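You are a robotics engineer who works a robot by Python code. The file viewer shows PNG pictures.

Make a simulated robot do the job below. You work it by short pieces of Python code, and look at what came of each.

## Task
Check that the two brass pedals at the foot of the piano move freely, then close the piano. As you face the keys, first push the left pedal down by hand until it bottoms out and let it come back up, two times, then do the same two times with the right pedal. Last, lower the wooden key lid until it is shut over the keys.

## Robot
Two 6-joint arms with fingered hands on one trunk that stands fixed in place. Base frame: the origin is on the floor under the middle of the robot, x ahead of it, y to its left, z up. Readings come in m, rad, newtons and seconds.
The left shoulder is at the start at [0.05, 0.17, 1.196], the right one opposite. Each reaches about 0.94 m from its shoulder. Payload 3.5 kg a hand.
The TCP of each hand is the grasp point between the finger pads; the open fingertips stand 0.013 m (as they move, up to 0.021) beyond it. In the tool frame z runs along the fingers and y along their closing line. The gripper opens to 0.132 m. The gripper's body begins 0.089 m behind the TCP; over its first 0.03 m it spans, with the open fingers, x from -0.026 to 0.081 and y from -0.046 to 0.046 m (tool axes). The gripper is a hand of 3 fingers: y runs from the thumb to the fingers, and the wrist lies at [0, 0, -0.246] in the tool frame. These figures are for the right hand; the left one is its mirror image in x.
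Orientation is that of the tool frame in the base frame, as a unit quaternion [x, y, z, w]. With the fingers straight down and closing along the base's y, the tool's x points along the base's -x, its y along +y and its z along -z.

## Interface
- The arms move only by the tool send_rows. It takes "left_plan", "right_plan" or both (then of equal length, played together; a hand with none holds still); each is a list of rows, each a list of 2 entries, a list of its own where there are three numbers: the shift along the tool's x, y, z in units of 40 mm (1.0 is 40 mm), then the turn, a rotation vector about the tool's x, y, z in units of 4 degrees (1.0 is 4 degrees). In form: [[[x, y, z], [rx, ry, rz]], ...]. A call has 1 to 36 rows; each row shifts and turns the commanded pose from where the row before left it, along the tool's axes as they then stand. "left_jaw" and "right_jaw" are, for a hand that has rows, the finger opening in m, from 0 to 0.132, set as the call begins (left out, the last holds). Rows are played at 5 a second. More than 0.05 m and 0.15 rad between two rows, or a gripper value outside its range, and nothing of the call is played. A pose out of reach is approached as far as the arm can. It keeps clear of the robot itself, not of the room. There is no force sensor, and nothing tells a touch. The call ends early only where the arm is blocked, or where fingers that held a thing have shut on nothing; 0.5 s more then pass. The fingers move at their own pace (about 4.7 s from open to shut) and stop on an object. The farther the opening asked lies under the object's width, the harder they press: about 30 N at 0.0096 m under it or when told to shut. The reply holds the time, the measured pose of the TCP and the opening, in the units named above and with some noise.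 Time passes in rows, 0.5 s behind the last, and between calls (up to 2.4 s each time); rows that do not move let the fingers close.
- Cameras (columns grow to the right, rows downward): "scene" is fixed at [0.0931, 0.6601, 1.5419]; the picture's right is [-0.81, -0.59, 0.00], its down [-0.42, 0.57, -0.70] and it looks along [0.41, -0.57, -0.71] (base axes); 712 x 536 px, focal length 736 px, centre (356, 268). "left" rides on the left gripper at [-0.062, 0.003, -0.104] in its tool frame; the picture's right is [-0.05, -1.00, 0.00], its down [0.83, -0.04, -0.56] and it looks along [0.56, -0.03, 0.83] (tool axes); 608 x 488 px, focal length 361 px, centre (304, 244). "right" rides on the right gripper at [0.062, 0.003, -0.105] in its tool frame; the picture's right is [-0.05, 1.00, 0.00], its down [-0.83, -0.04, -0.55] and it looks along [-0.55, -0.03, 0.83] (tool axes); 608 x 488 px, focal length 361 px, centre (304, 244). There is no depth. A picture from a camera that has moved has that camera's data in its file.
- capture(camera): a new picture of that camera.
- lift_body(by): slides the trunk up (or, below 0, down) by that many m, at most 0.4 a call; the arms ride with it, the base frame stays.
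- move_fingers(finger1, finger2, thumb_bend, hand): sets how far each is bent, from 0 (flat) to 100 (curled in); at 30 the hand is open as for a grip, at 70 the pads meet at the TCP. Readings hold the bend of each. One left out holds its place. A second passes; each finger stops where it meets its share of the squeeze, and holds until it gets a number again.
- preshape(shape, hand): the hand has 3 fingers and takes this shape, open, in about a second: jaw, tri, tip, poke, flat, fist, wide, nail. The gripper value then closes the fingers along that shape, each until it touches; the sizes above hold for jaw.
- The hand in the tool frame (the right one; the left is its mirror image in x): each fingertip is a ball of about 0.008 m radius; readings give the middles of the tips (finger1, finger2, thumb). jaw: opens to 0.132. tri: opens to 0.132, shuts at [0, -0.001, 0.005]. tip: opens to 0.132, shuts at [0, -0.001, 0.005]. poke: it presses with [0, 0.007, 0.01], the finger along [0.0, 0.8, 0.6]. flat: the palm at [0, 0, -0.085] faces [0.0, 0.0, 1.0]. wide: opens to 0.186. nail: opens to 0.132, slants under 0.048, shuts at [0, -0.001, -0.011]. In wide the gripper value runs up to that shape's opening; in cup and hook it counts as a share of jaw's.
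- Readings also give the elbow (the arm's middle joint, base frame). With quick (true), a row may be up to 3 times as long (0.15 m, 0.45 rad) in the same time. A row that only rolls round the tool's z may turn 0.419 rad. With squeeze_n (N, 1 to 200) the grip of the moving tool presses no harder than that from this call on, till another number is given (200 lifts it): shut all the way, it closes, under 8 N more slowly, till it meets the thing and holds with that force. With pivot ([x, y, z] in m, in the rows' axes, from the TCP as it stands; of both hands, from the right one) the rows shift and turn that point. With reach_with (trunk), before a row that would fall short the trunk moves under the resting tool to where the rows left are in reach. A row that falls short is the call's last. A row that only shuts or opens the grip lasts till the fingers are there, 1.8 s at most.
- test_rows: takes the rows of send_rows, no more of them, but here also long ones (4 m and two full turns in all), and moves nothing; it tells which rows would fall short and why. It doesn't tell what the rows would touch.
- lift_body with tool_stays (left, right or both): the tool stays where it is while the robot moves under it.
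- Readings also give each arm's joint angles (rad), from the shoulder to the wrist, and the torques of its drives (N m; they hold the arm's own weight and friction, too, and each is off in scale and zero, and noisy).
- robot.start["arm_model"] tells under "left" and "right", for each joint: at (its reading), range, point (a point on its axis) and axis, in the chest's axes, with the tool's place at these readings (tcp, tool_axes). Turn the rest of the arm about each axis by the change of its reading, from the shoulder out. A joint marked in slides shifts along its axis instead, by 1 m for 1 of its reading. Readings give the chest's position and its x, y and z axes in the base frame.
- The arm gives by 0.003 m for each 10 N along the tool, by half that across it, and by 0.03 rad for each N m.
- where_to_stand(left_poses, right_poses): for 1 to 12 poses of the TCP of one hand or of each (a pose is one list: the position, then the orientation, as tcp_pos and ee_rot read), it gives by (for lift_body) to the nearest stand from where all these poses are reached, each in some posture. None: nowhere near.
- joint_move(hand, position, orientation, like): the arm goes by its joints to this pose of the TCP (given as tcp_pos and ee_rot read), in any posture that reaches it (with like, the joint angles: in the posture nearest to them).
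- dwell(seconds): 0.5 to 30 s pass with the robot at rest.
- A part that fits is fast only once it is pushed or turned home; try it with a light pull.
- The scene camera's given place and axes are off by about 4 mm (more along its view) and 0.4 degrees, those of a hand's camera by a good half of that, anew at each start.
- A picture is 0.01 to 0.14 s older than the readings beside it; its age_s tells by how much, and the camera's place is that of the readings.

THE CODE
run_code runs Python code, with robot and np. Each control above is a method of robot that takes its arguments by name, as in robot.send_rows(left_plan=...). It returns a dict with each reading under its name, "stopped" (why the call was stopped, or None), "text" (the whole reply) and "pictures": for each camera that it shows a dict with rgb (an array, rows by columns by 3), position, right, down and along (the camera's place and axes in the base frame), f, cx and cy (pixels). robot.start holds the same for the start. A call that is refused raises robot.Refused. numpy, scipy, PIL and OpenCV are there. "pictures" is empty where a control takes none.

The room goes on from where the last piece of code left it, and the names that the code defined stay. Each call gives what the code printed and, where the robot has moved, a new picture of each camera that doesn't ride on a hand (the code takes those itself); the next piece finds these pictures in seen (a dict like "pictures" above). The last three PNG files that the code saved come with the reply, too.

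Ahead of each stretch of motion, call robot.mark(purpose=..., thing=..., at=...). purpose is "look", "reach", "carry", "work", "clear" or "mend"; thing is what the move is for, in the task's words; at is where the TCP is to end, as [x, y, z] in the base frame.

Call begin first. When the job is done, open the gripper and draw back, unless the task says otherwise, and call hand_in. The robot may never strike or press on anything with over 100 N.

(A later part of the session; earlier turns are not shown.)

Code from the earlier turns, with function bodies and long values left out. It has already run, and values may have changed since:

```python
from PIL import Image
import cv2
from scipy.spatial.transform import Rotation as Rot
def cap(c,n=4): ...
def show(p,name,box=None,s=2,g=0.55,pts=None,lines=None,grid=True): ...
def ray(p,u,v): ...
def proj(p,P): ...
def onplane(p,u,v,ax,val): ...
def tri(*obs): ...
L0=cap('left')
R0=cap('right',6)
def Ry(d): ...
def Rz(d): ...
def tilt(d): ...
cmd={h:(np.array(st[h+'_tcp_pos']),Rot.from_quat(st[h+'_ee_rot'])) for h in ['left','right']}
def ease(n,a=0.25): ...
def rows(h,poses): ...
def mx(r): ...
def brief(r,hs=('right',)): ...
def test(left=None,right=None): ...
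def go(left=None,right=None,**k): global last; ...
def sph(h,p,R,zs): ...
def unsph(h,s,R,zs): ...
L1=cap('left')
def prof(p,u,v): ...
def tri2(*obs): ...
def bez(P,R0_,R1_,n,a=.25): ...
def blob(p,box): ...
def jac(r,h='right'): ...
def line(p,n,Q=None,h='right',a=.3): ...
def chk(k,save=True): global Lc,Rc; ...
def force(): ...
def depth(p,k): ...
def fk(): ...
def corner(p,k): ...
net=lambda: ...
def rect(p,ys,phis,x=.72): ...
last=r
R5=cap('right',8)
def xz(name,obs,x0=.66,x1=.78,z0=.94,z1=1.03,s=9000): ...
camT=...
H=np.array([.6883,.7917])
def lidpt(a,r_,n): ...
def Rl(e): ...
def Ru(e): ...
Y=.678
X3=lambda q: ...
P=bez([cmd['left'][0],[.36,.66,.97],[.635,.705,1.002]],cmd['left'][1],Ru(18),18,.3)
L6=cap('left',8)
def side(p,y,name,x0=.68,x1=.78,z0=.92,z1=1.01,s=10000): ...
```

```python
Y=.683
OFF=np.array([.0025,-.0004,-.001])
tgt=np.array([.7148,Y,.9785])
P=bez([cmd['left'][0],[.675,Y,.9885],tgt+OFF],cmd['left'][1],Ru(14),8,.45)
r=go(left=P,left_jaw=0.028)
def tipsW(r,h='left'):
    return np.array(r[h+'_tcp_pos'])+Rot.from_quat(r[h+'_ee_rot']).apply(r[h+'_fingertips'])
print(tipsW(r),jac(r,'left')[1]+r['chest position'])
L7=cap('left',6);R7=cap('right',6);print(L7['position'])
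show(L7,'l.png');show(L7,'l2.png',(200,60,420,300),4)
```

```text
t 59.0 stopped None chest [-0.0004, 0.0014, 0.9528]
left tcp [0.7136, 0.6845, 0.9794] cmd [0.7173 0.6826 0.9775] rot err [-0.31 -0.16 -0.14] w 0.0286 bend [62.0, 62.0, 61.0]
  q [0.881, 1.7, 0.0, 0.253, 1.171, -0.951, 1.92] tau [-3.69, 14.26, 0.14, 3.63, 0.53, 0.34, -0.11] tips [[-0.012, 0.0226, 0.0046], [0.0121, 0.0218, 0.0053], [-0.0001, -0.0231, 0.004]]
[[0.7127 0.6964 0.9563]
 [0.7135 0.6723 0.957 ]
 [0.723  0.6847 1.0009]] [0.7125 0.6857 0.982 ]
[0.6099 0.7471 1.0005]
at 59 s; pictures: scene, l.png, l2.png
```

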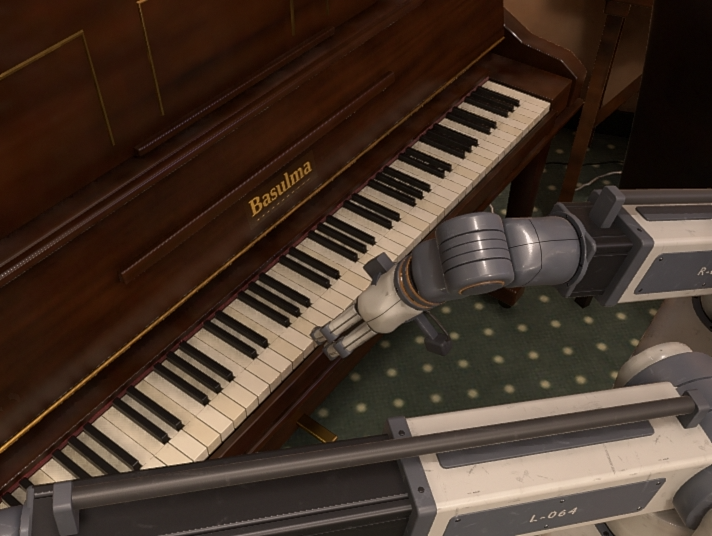

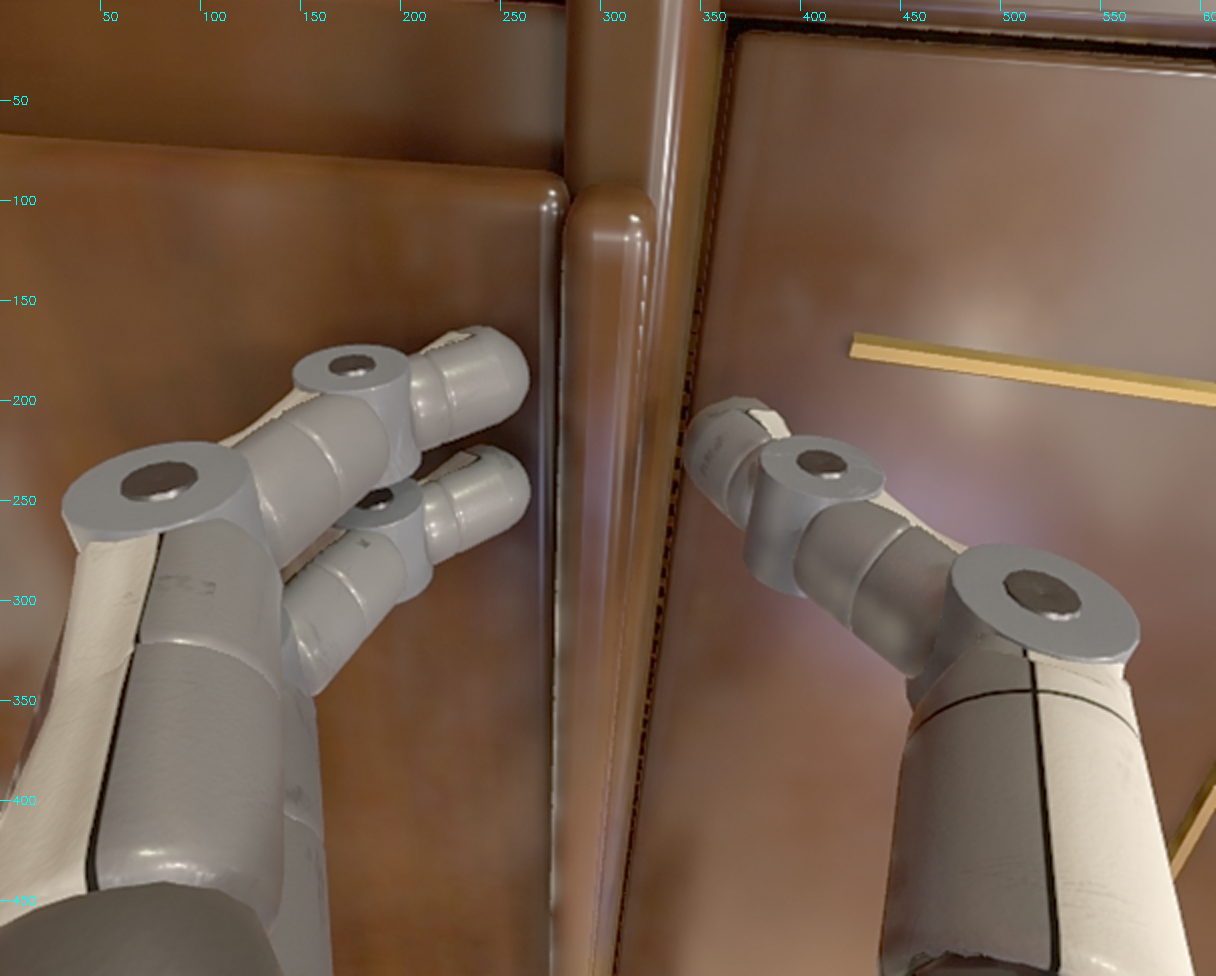

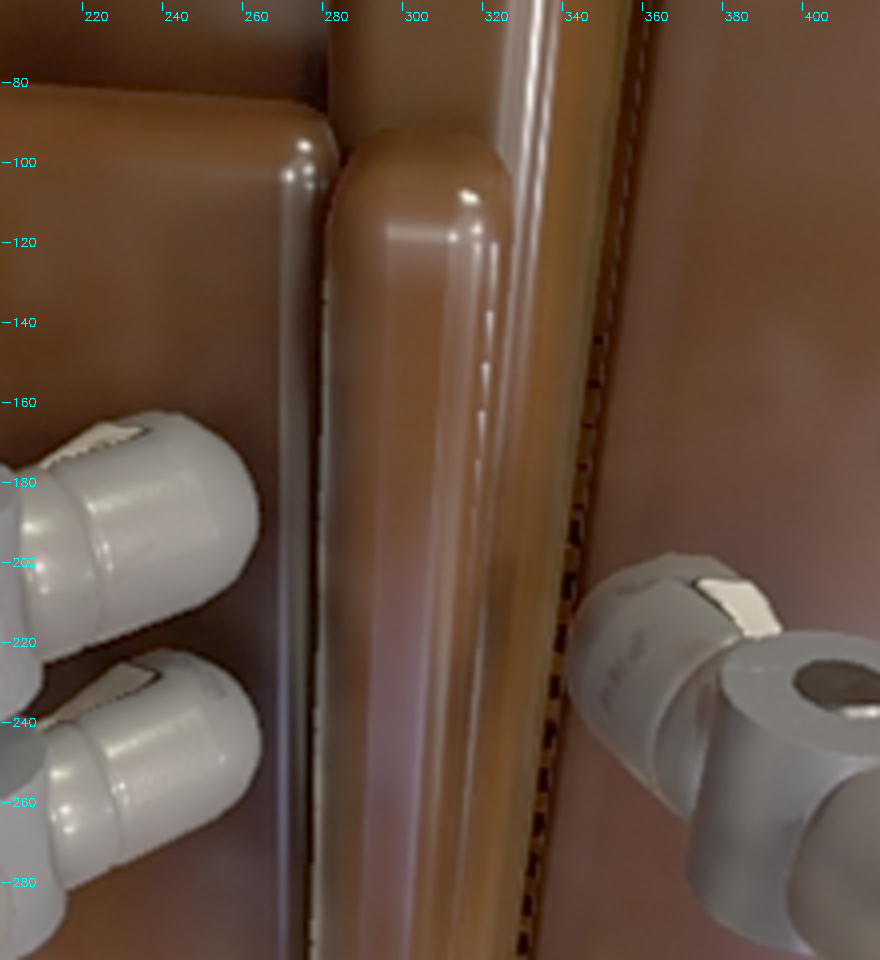

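```python
tauL0=np.array([0.1,14.2,0.3,1.2,0.45,0.28,-0.06])
p,Q=cmd['left'];p=p-Q.apply([0,0,.0005])
r=go(left=[(p,Q)]*4,left_jaw=0.0,squeeze_n=16)
print(tipsW(r),jac(r,'left')[1]+r['chest position'])
L8=cap('left',4);show(L8,'l2.png',(200,60,420,300),4)
```

```text
t 60.9 stopped None chest [-0.0003, 0.0015, 0.9527]
left tcp [0.7124, 0.6843, 0.9778] cmd [0.7168 0.6826 0.9776] rot err [-0.23  0.02  0.03] w 0.0114 bend [67.0, 67.0, 67.0]
  q [0.88, 1.7, 0.0, 0.251, 1.166, -0.951, 1.925] tau [-4.54, 15.23, 0.24, 4.58, 0.94, 0.45, -0.14] tips [[-0.0119, 0.0131, 0.0057], [0.0117, 0.0131, 0.0052], [-0.0003, -0.0129, 0.0026]]
[[0.7148 0.6961 0.9637]
 [0.7143 0.6725 0.9639]
 [0.718  0.6846 0.9897]] [0.7116 0.6839 0.9807]
at 61 s; pictures: scene, l2.png
```

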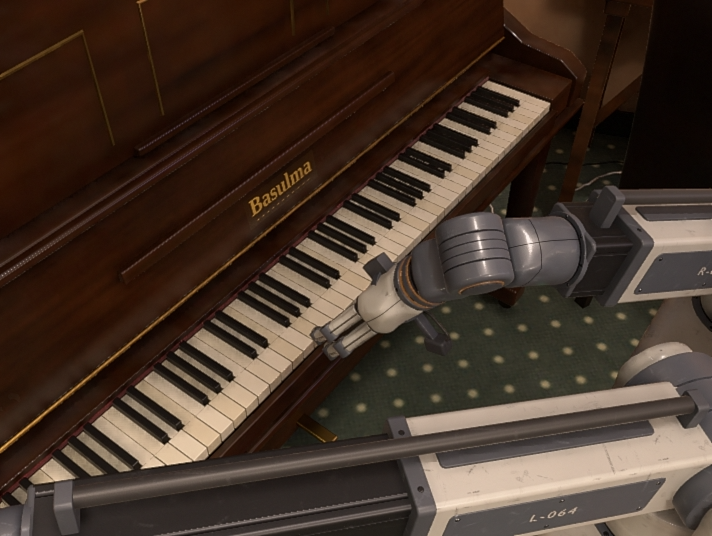

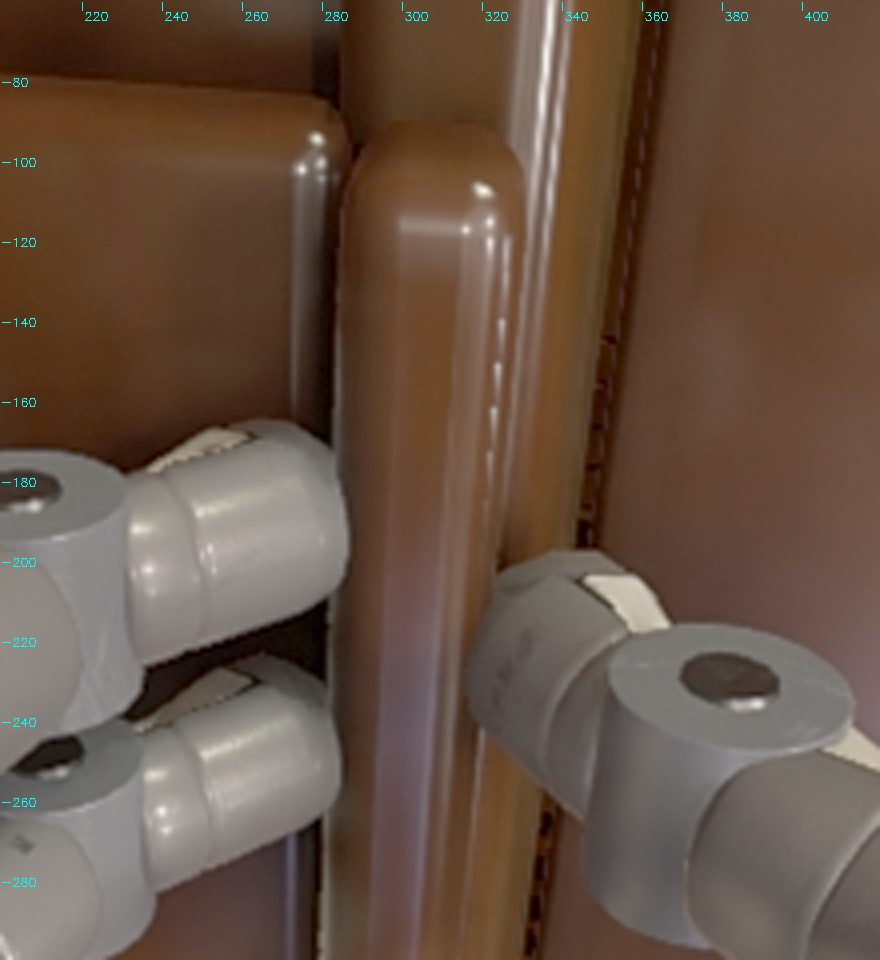

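```python
robot.mark(purpose="work",thing="wooden key lid",at=[.50,Y,.73])
Hc=np.array([H[0],Y,H[1]])+OFF
pg,Qg=cmd['left']
def about(d): D=Ry(-d);return (Hc+D.apply(pg-Hc),D*Qg)
P=[about(30*s) for s in ease(10,.35)];print(P[-1][0],P[-1][1].apply([0,0,1]))
r=go(left=P)
print(tipsW(r),jac(r,'left')[1]+r['chest position'])
L9=cap('left',6);R9=cap('right',6);S9=cap('scene',4);show(L9,'l.png');show(R9,'r.png');show(S9,'s.png')
```

```text
[0.6199 0.6826 0.9656] [0.9613 0.     0.2756]
t 63.3 stopped None chest [0.0004, 0.0017, 0.9513]
left tcp [0.6156, 0.6833, 0.9639] cmd [0.6199 0.6826 0.9656] rot err [-0.21 -0.15  0.26] w 0.0101 bend [67.0, 67.0, 67.0]
  q [1.0, 1.482, 0.0, 0.19, 1.953, -1.052, 1.295] tau [-4.17, 14.98, 0.02, -4.49, 0.91, -2.19, -0.05] tips [[-0.0119, 0.0131, 0.0057], [0.0117, 0.0131, 0.0052], [0.0006, -0.0135, 0.0039]]
[[0.6247 0.6952 0.9529]
 [0.6243 0.6716 0.9528]
 [0.6156 0.6828 0.978 ]] [0.6143 0.6839 0.9673]
at 63 s; pictures: scene, l.png, r.png, s.png
```

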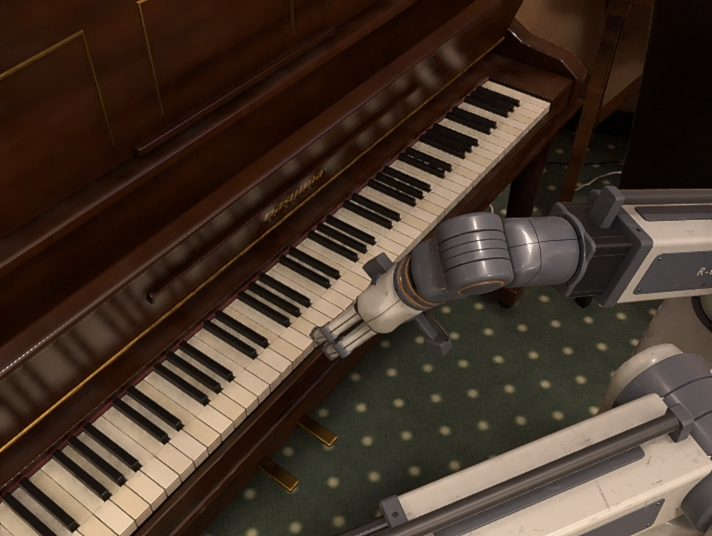

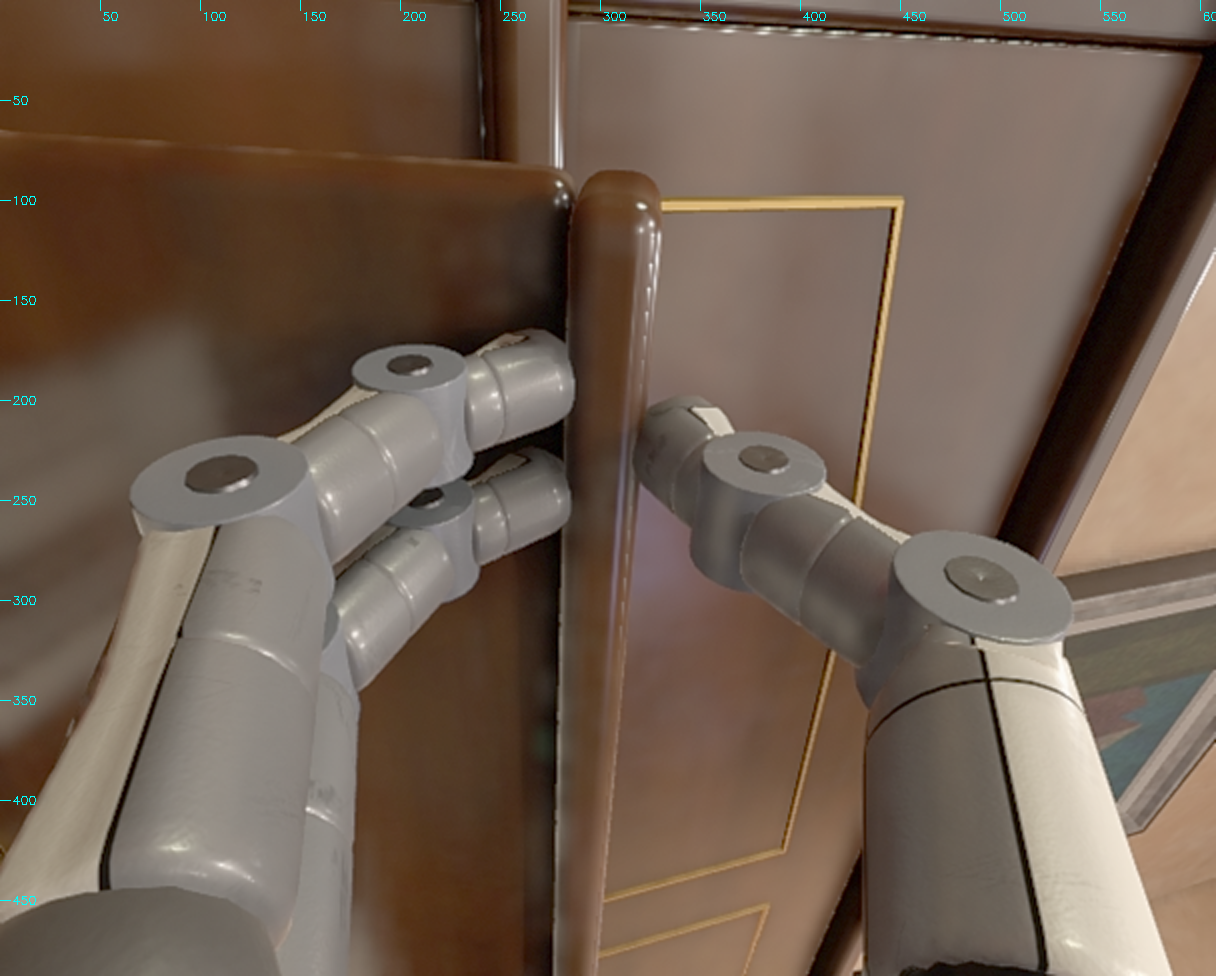

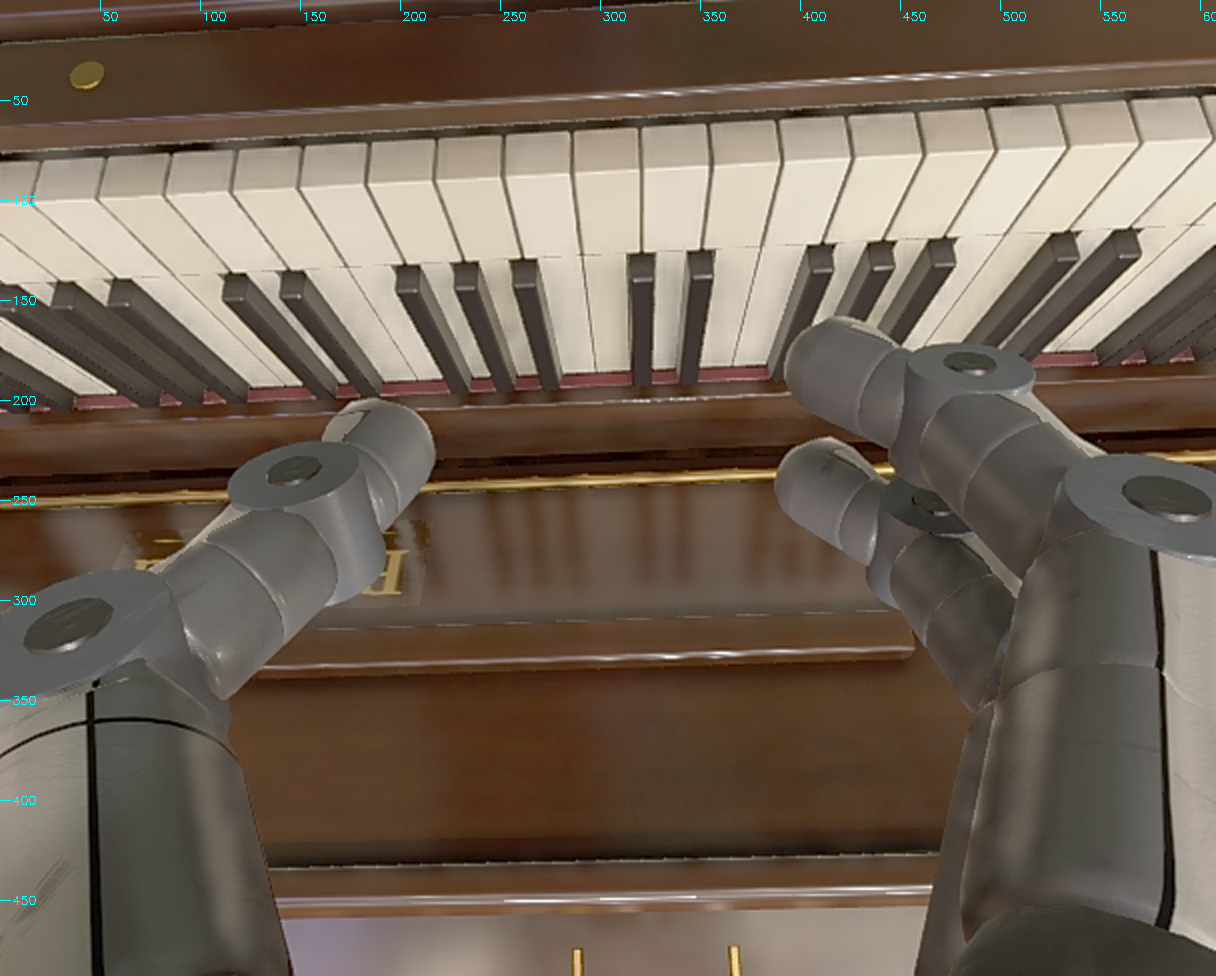

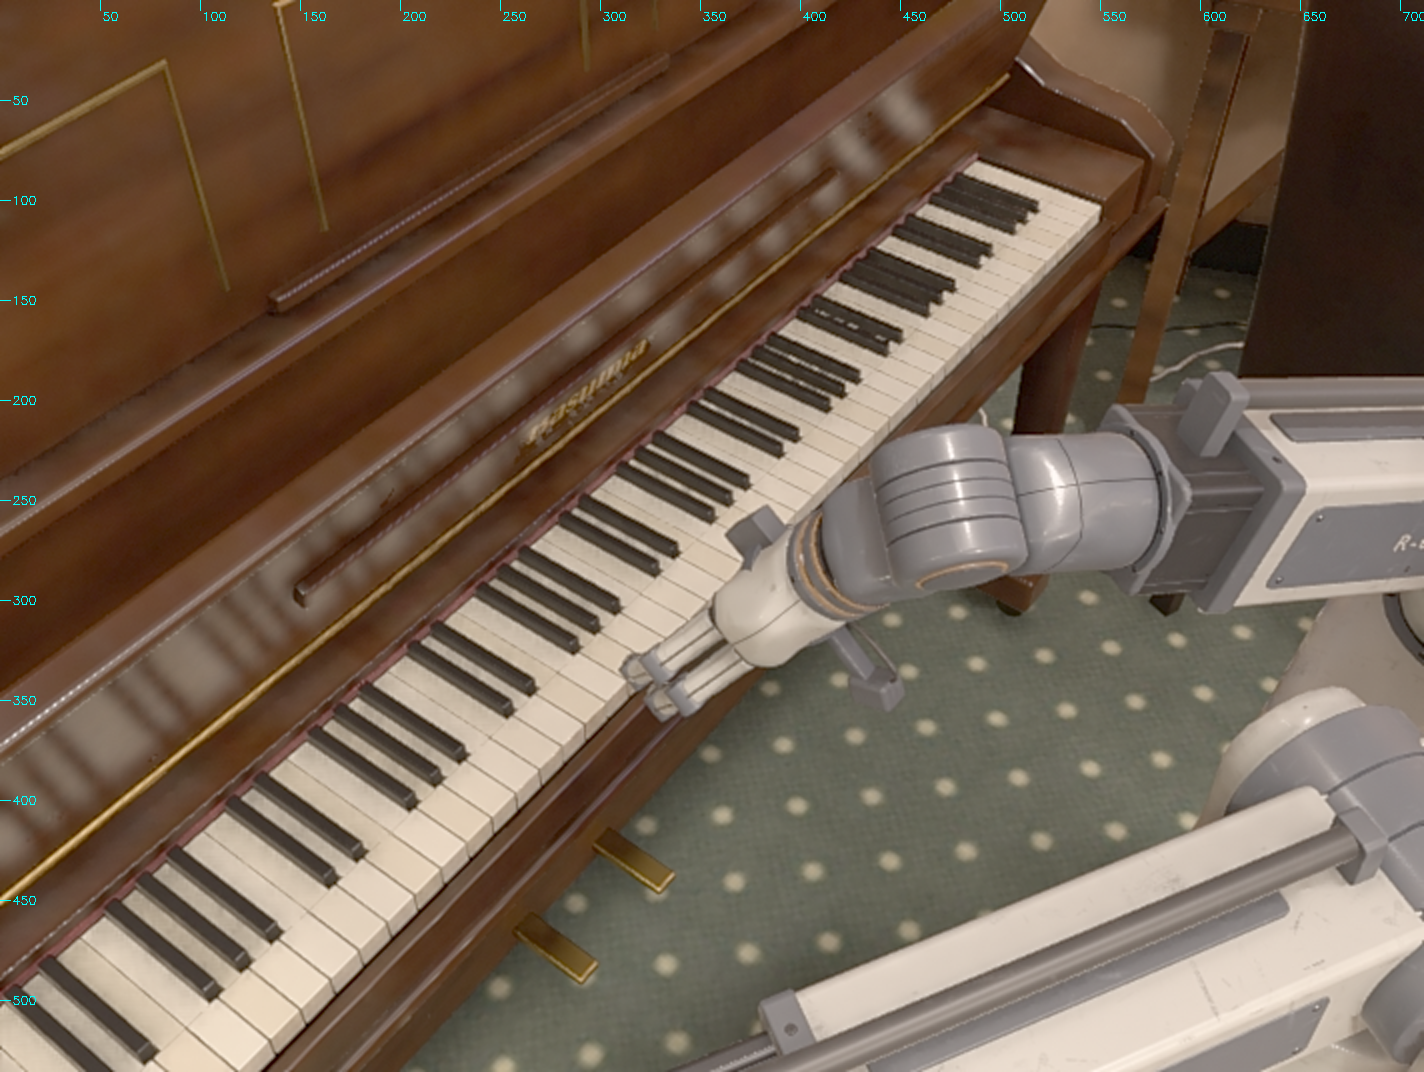

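```python
def tolid(q,a):
    a=np.radians(a);d=np.array(q)-H;return np.array([d@[-np.cos(a),np.sin(a)],d@[np.sin(a),np.cos(a)]])
def lid_angle(p,u,v,r_,n,lo=-25,hi=110):
    c,d=prof(p,u,v);A=np.arange(lo,hi,.05);e=[abs((lidpt(a,r_,n)-c)@[-d[1],d[0]]) for a in A];return A[int(np.argmin(e))]
print(tolid((.716,.982),101),tolid((.7002,.8943),101),tolid((.7146,.9638),101))
print('angle',lid_angle(R9,300,449.5,*tolid((.716,.982),101),40,100),lid_angle(R9,300,330.5,*tolid((.7002,.8943),101),40,100))
for uv in [(0,353),(0,372),(0,381),(200,229),(200,247)]:
    c,d=prof(S9,*uv);t=np.linspace(.5,1,5000);q=np.array([tolid(c+d*k,70.5) for k in t]);i=np.argmin(abs(q[:,0]-.193));print(uv,q[i])
J,_=jac(last,'left');d=np.array(last['left_joint torques'])-[0,13.3,0,-1.6,.45,-.2,0];W=np.array([1,.5,0,.4,2,2,0])
print('F',np.linalg.lstsq(J*W[:,None],d*W,rcond=None)[0])
print('ball now',tolid(tipsW(last)[:2].mean(0)[[0,2]],70.5))
# finger model (tool y, z) against the opening
def fing(w):
    W_=[-.012,.06,.132];T=np.array([[[.002,.0045],[.016,-.0195],[.035,-.044]],[[.038,.0055],[.0445,-.021],[.054,-.051]],[[.0745,.0045],[.066,-.023],[.055,-.052]]])
    return np.array([[np.interp(w,W_,T[:,i,j]) for j in range(2)] for i in range(3)])
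camL=dict(camT);camL['position']=np.array([-.062,.003,-.104]);camL['right']=np.array([-.0518,-.9987,0]);camL['down']=np.array([.83,-.0436,-.556]);camL['along']=np.array([.5554,-.0282,.8311])
for w,f in [(.05,[(140.5,183),(45,246)]),(.0286,[(176,182.5),(79,241)]),(.010,[(204,182),(110.5,237)])]: print(w,[onplane(camL,*uv,0,-.0225)[1:] for uv in f],fing(w)[1:].ravel())
```

```text
[ 0.1921 -0.0091] [ 0.103  -0.0079] [ 0.174 -0.007]
angle 91.44999999999708 70.89999999999824
(0, 353) [0.193 0.01 ]
(0, 372) [ 0.193  -0.0057]
(0, 381) [ 0.193  -0.0131]
(200, 229) [ 0.193  -0.0146]
(200, 247) [ 0.193 -0.032]
F [ 1.7495 -6.038   3.7209]
ball now [ 0.1732 -0.0064]
0.05 [array([ 0.0419, -0.0207]), array([ 0.0486, -0.0492])] [ 0.0405 -0.0208  0.0514 -0.05  ]
0.0286 [array([ 0.0335, -0.0194]), array([ 0.0435, -0.0472])] [ 0.0321 -0.0203  0.0457 -0.0479]
0.01 [array([ 0.0267, -0.0183]), array([ 0.0384, -0.0454])] [ 0.0247 -0.02    0.0408 -0.0461]
at 63 s; pictures: none, as the robot has not moved
```

```python
def support(a,e,w,out=0.,drop=0.):
    f=fing(w);s=np.degrees(np.arctan2(f[1,0]-f[0,0],f[0,1]-f[1,1]))-e
    g=np.radians(min(90,s+a));roll=.0045*(np.pi/2-g)-out
    rb=.185-.0125*np.sin(g)-roll*np.cos(g);nb=-.0066-.0125*np.cos(g)+roll*np.sin(g)
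    b=lidpt(a,rb,nb)-[0,drop];Q=Ru(e)
    return (np.array([b[0],Y,b[1]])-Q.apply([0,f[0,0],f[0,1]])+OFF,Q),b
P=[]
for k,s in enumerate(ease(17,.3)):
    a=70.9+(10-70.9)*s;pose,b=support(a,-16+16*s,min(.04,.010+.0052*(k+1)));P.append(pose)
    if k%2==0: print(round(a,1),pose[0],b)
print(cmd['left'][0])
test(left=P+[support(-16,0,.04,.011)[0]])
if robot.test_rows(left_plan=rows('left',P))['text'].startswith('every'):
    r=go(left=P,left_jaw=0.04,squeeze_n=200)
    print(tipsW(r),b)
    L10=cap('left',6);R10=cap('right',6);show(L10,'l.png');show(R10,'r.png')
```

```text
70.2 [0.6172 0.6826 0.9644] [0.6237 0.9518]
65.0 [0.6018 0.6826 0.9631] [0.6094 0.9452]
56.5 [0.5792 0.6826 0.955 ] [0.5872 0.9317]
47.3 [0.5575 0.6826 0.9384] [0.5649 0.9127]
38.2 [0.5398 0.6826 0.9166] [0.546  0.8905]
29.0 [0.5259 0.6826 0.8918] [0.531  0.8654]
20.0 [0.5162 0.6826 0.8651] [0.5202 0.8383]
12.7 [0.5117 0.6826 0.8427] [0.5148 0.8157]
10.0 [0.5108 0.6826 0.834 ] [0.5135 0.807 ]
[0.6199 0.6826 0.9656]
L max (np.float64(0.08579778471922164), np.float64(0.02096727947932306))
every row is in reach
left fingertips at the last pose, as now bent (base frame): [[0.513, 0.694, 0.737], [0.513, 0.67, 0.737], [0.512, 0.682, 0.763]]
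t 67.0 stopped None chest [0.0021, 0.0031, 0.952]
left tcp [0.5131, 0.6818, 0.8325] cmd [0.5108 0.6826 0.834 ] rot err [-0.11 -0.46 -0.11] w 0.0403 bend [58.0, 57.0, 58.0]
  q [1.171, 1.358, 0.0, 0.147, 1.67, -1.185, 1.335] tau [5.61, 16.41, 0.12, -9.78, 2.25, -1.78, -0.08] tips [[-0.012, 0.0288, 0.0047], [0.0124, 0.0294, 0.0059], [0.0007, -0.0289, 0.0044]]
[[0.5181 0.6937 0.8037]
 [0.5192 0.6693 0.8032]
 [0.5173 0.6811 0.8614]] [0.5135 0.807 ]
at 67 s; pictures: scene, l.png, r.png
```

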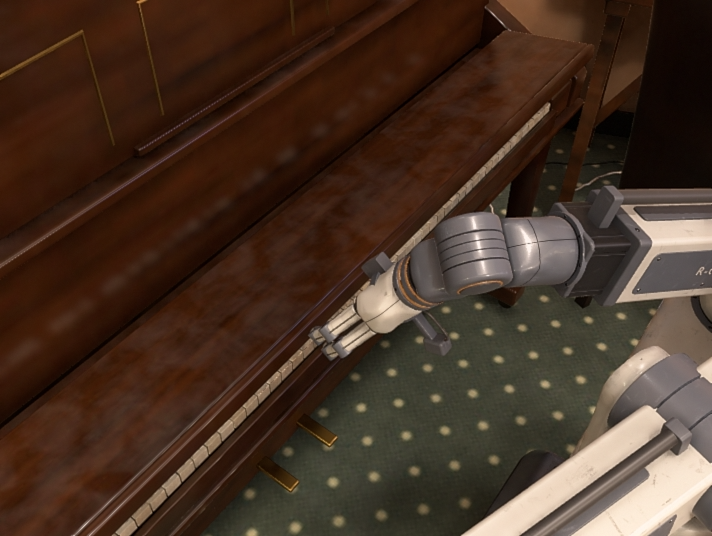

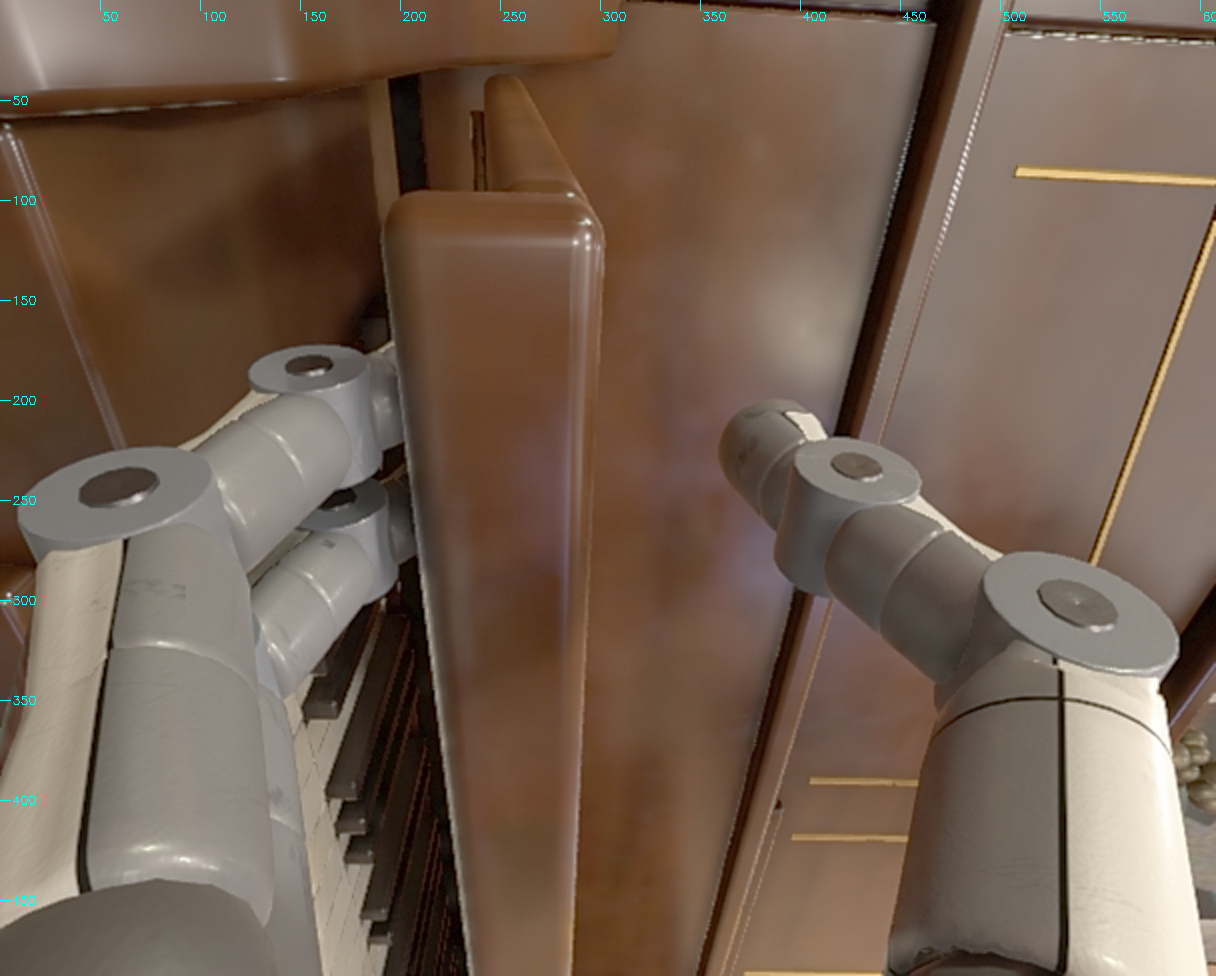

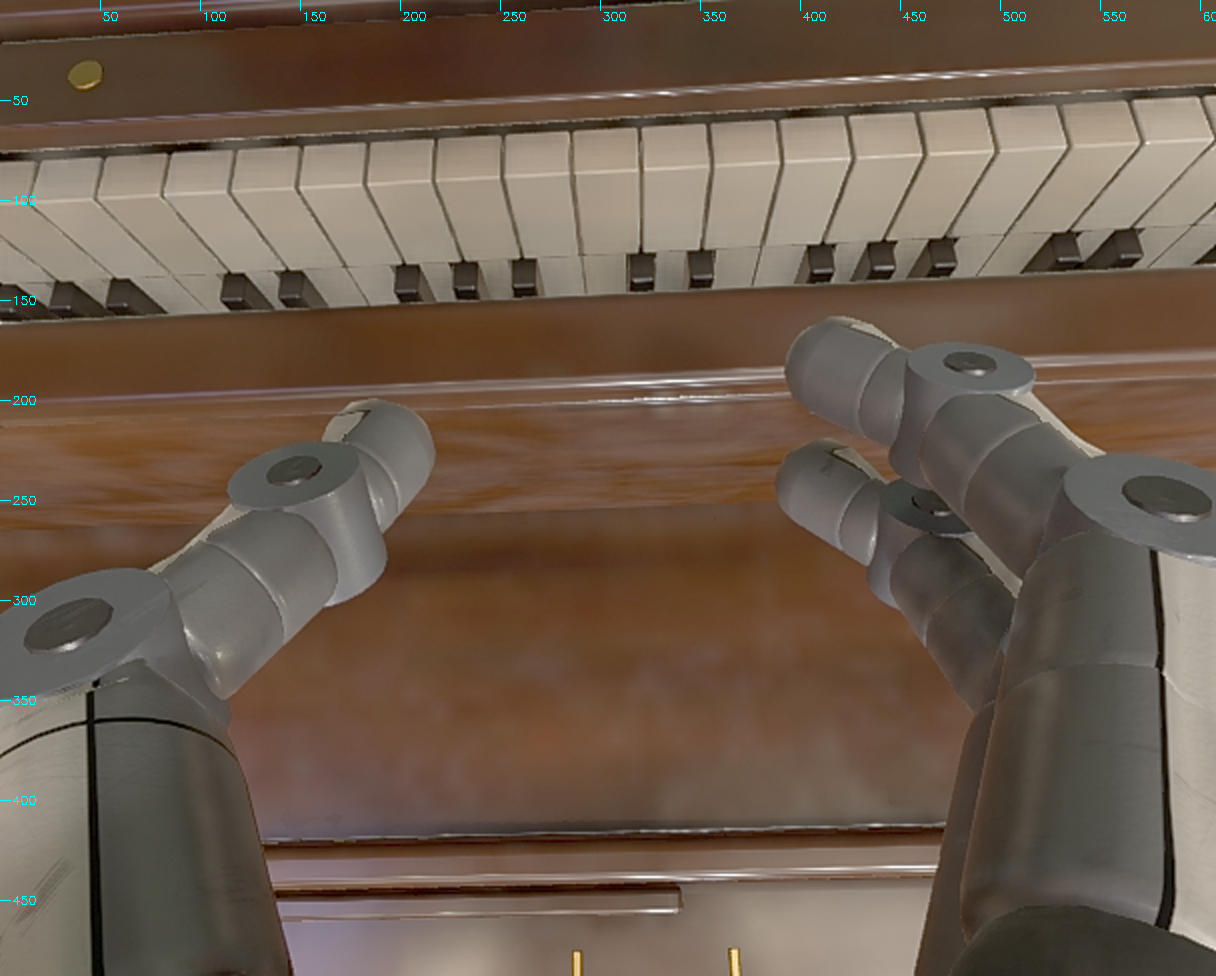

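```python
print('angle',lid_angle(R10,300,192,.194,.0105,-25,40))
P=[]
for s in ease(8,.35):
    a=10+(-6-10)*s;pose,b=support(a,10*s,.04,.0105*s**1.5);P.append(pose)
print([p[0] for p in P],b)
r=go(left=P)
print(tipsW(r),b)
L11=cap('left',6);R11=cap('right',6);show(L11,'l.png');show(R11,'r.png')
```

```text
angle 8.55000000000048
[array([0.5106, 0.6826, 0.8316]), array([0.5099, 0.6826, 0.825 ]), array([0.5089, 0.6826, 0.8162]), array([0.5079, 0.6826, 0.8072]), array([0.507 , 0.6826, 0.7982]), array([0.5062, 0.6826, 0.7894]), array([0.5056, 0.6826, 0.7828]), array([0.5055, 0.6826, 0.7804])] [0.5032 0.7529]
t 69.1 stopped None chest [-0.001, 0.0003, 0.9528]
left tcp [0.5031, 0.6822, 0.7827] cmd [0.5055 0.6826 0.7804] rot err [-0.23 -0.13  0.02] w 0.0408 bend [58.0, 58.0, 57.0]
  q [1.18, 1.344, 0.0, 0.148, 1.48, -1.155, 1.398] tau [-0.83, 10.74, 0.41, -3.84, 0.24, -0.27, -0.06] tips [[-0.012, 0.0271, 0.0046], [0.0115, 0.0271, 0.0051], [0.0001, -0.03, 0.0044]]
[[0.503  0.6941 0.7552]
 [0.5035 0.6706 0.7552]
 [0.5126 0.6822 0.8115]] [0.5032 0.7529]
at 69 s; pictures: scene, l.png, r.png
```

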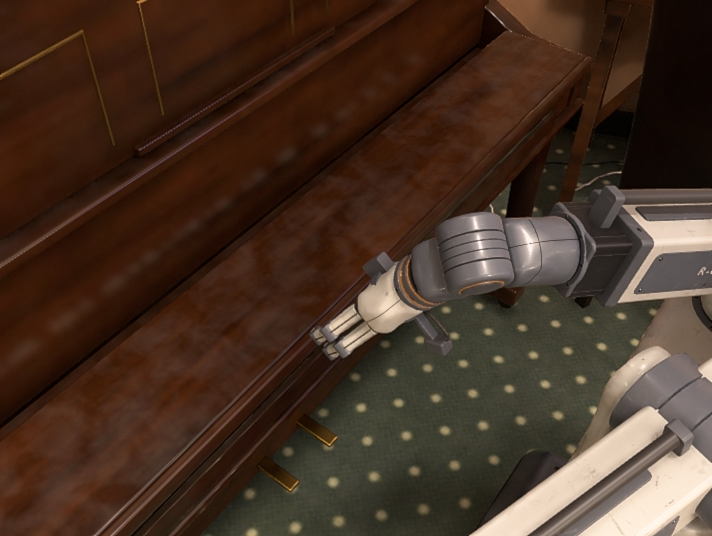

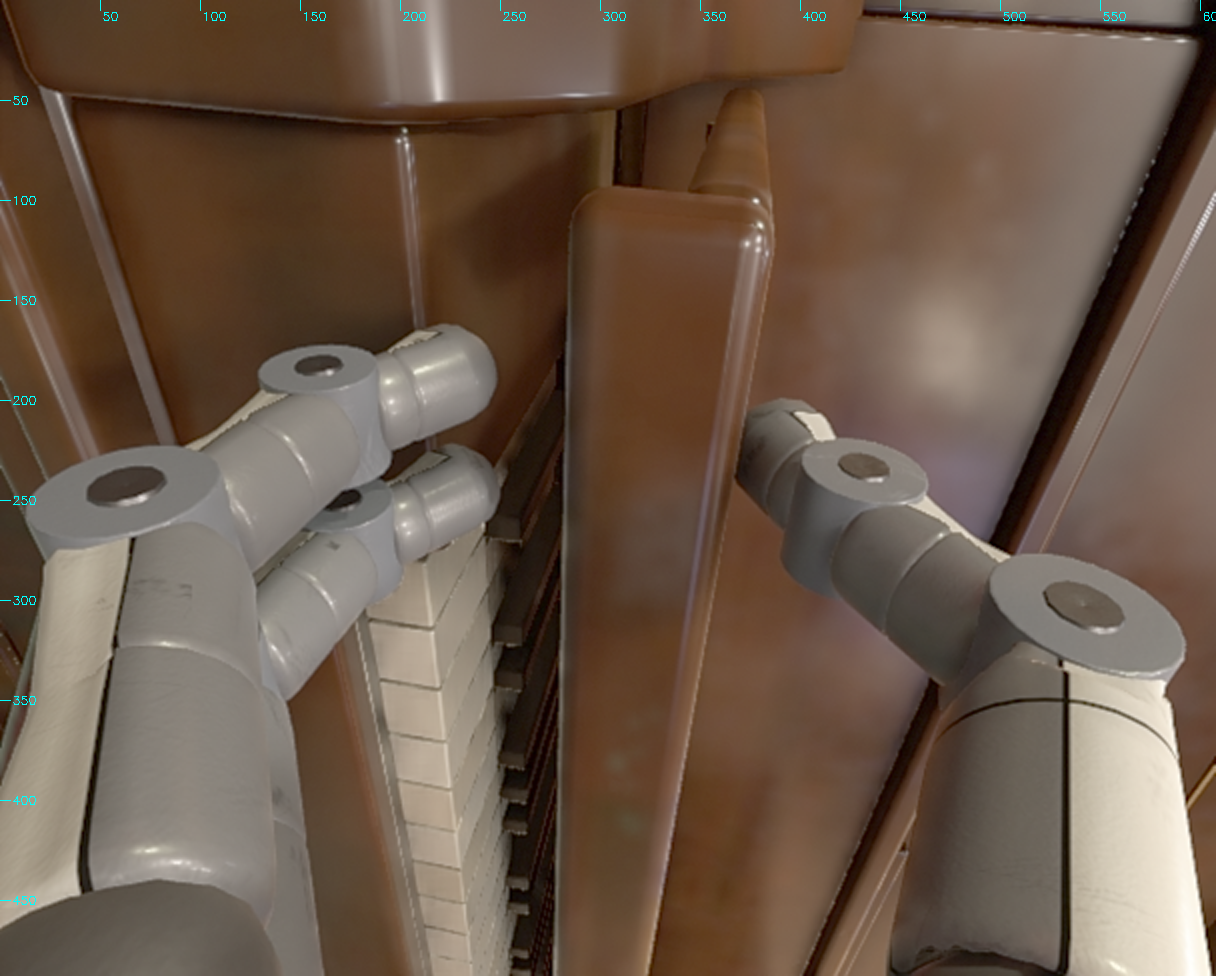

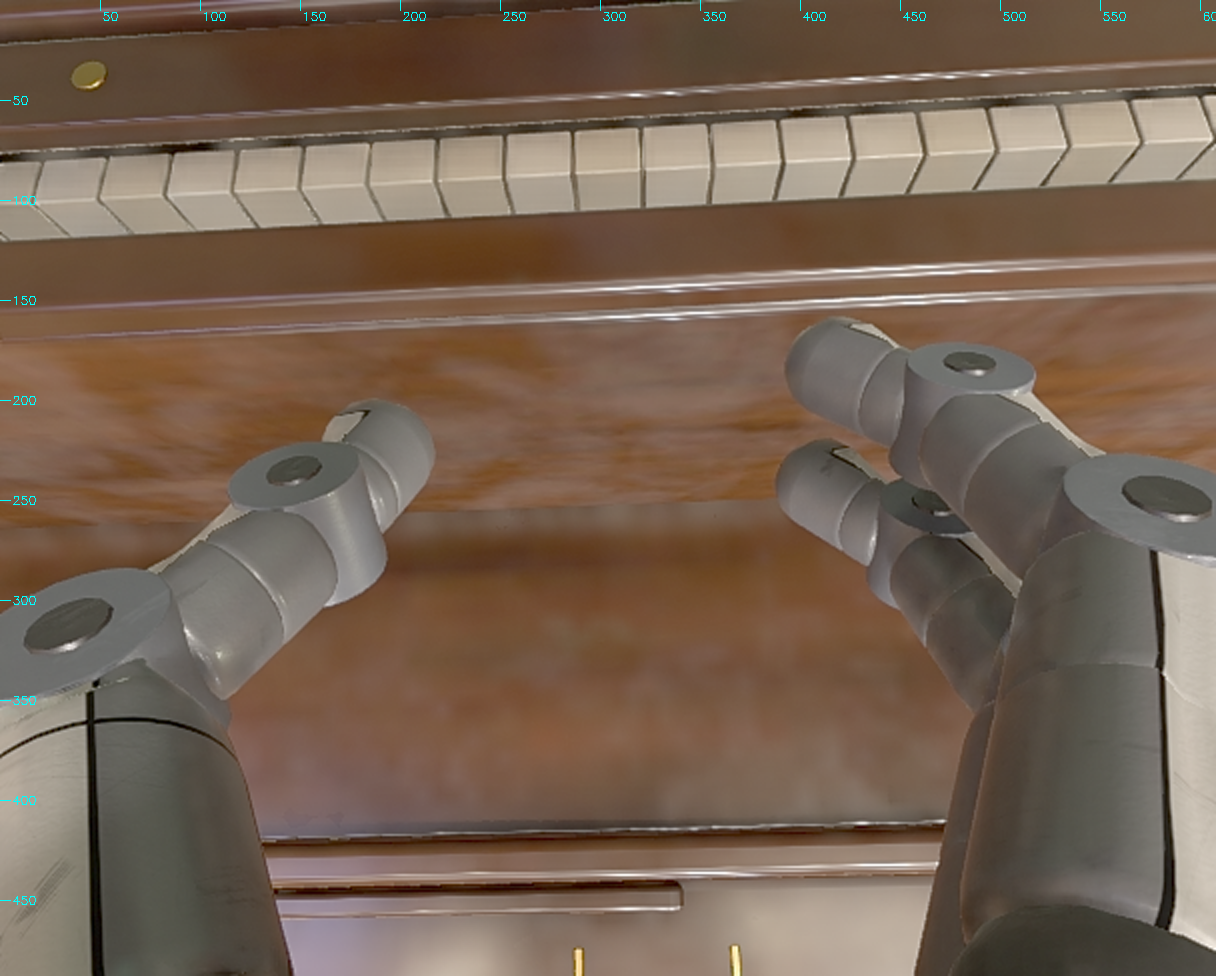

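```python
print('angle',lid_angle(R11,300,141.5,.194,.0105,-25,40))
print('top front',tri2((R11,300,141.5),(L11,376,130)),'bottom',tri2((R11,300,105),(L11,284,140)))
R12=cap('right',6);L12=cap('left',6)
print(np.abs(L12['rgb']-L11['rgb']).mean(),np.abs(R12['rgb']-R11['rgb']).mean())
for p in (L11,L12):
    g=p['rgb'][135:145,270:400].mean((0,2));print(270+np.argmax(g[90:])+90)
# free-arm torque model from earlier free poses
print(jac(last,'left')[0])
side(L12,.723,'side.png',x0=.47,x1=.72,z0=.70,z1=.84,s=4500)
S12=cap('scene',6);show(S12,'s.png',(400,0,620,170),5)
```

```text
angle 0.2500000000003588
top front (array([0.4976, 0.8008]), [0.0, 0.0]) bottom (array([0.4987, 0.7758]), [0.0, -0.0])
2.092913588402358 1.0113457632297957
376
376
[[-0.5117  0.4536 -0.0004]
 [ 0.0642  0.157   0.6459]
 [-0.      0.      0.    ]
 [ 0.3713  0.901  -0.2244]
 [ 0.038   0.0388  0.2188]
 [-0.0071  0.2427 -0.0419]
 [-0.     -0.     -0.    ]]
at 69 s; pictures: side.png, s.png
```

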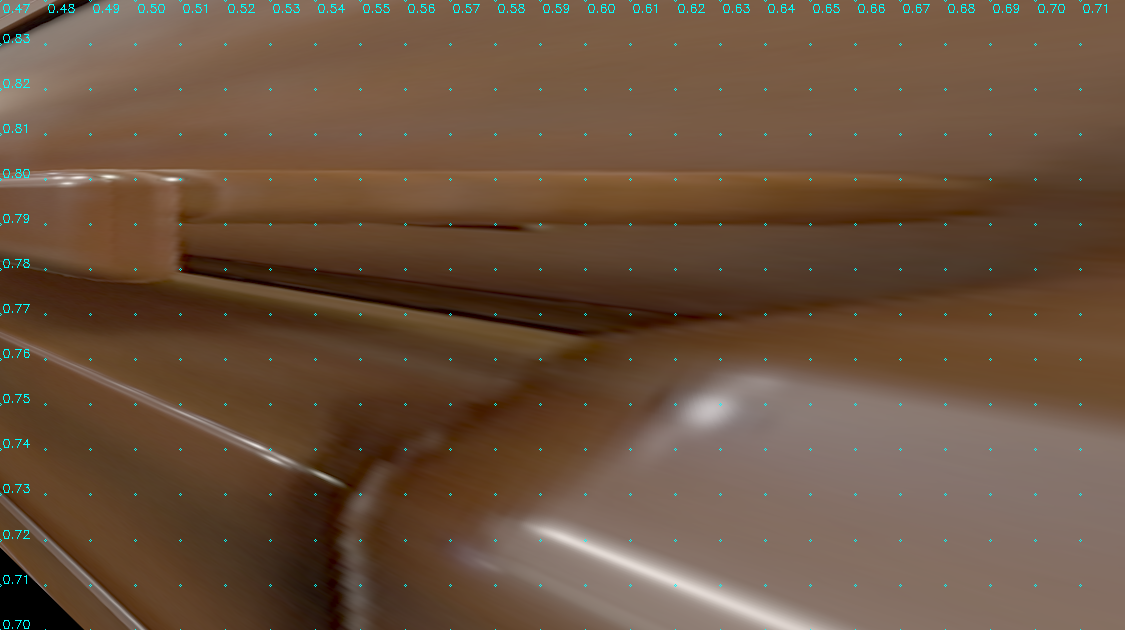

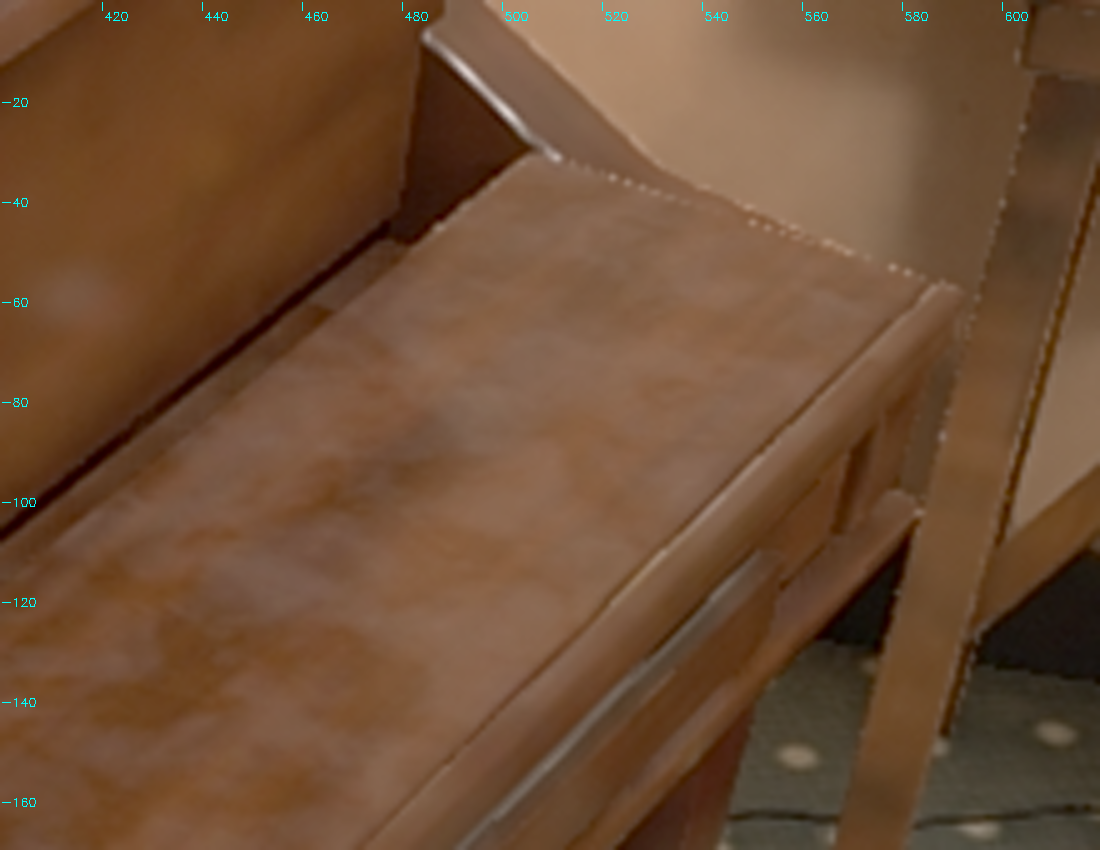

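```python
p,Q=cmd['left']
r=go(left=line(p-[0,0,.004],2,h='left'))
print(tipsW(r))
R13=cap('right',6);S13=cap('scene',6)
def peak(p,a,b):
    g=p['rgb'][a:b,295:305].mean((1,2));g=(g-(g.max()+g.min())/2).clip(0);return a+(g*np.arange(len(g))).sum()/g.sum()
for p_ in (R12,R13): print('lid edge',peak(p_,132,150),'key slip',peak(p_,42,55))
show(S13,'s.png',(400,0,620,170),5)
```

```text
t 70.0 stopped None chest [-0.001, 0.0002, 0.9528]
left tcp [0.5021, 0.6815, 0.7804] cmd [0.5055 0.6826 0.7764] rot err [-0.05 -0.31  0.06] w 0.0413 bend [58.0, 58.0, 57.0]
  q [1.182, 1.339, 0.0, 0.147, 1.485, -1.155, 1.393] tau [-1.45, 8.12, 0.27, -3.67, -0.54, -0.4, -0.12] tips [[-0.0123, 0.0285, 0.0051], [0.0115, 0.0271, 0.0051], [-0.0004, -0.0317, 0.0054]]
[[0.5023 0.6938 0.7514]
 [0.5026 0.67   0.7528]
 [0.5128 0.6819 0.8107]]
lid edge 144.0 key slip 48.0
lid edge 144.10621282220754 key slip 48.0
at 70 s; pictures: scene, s.png
```

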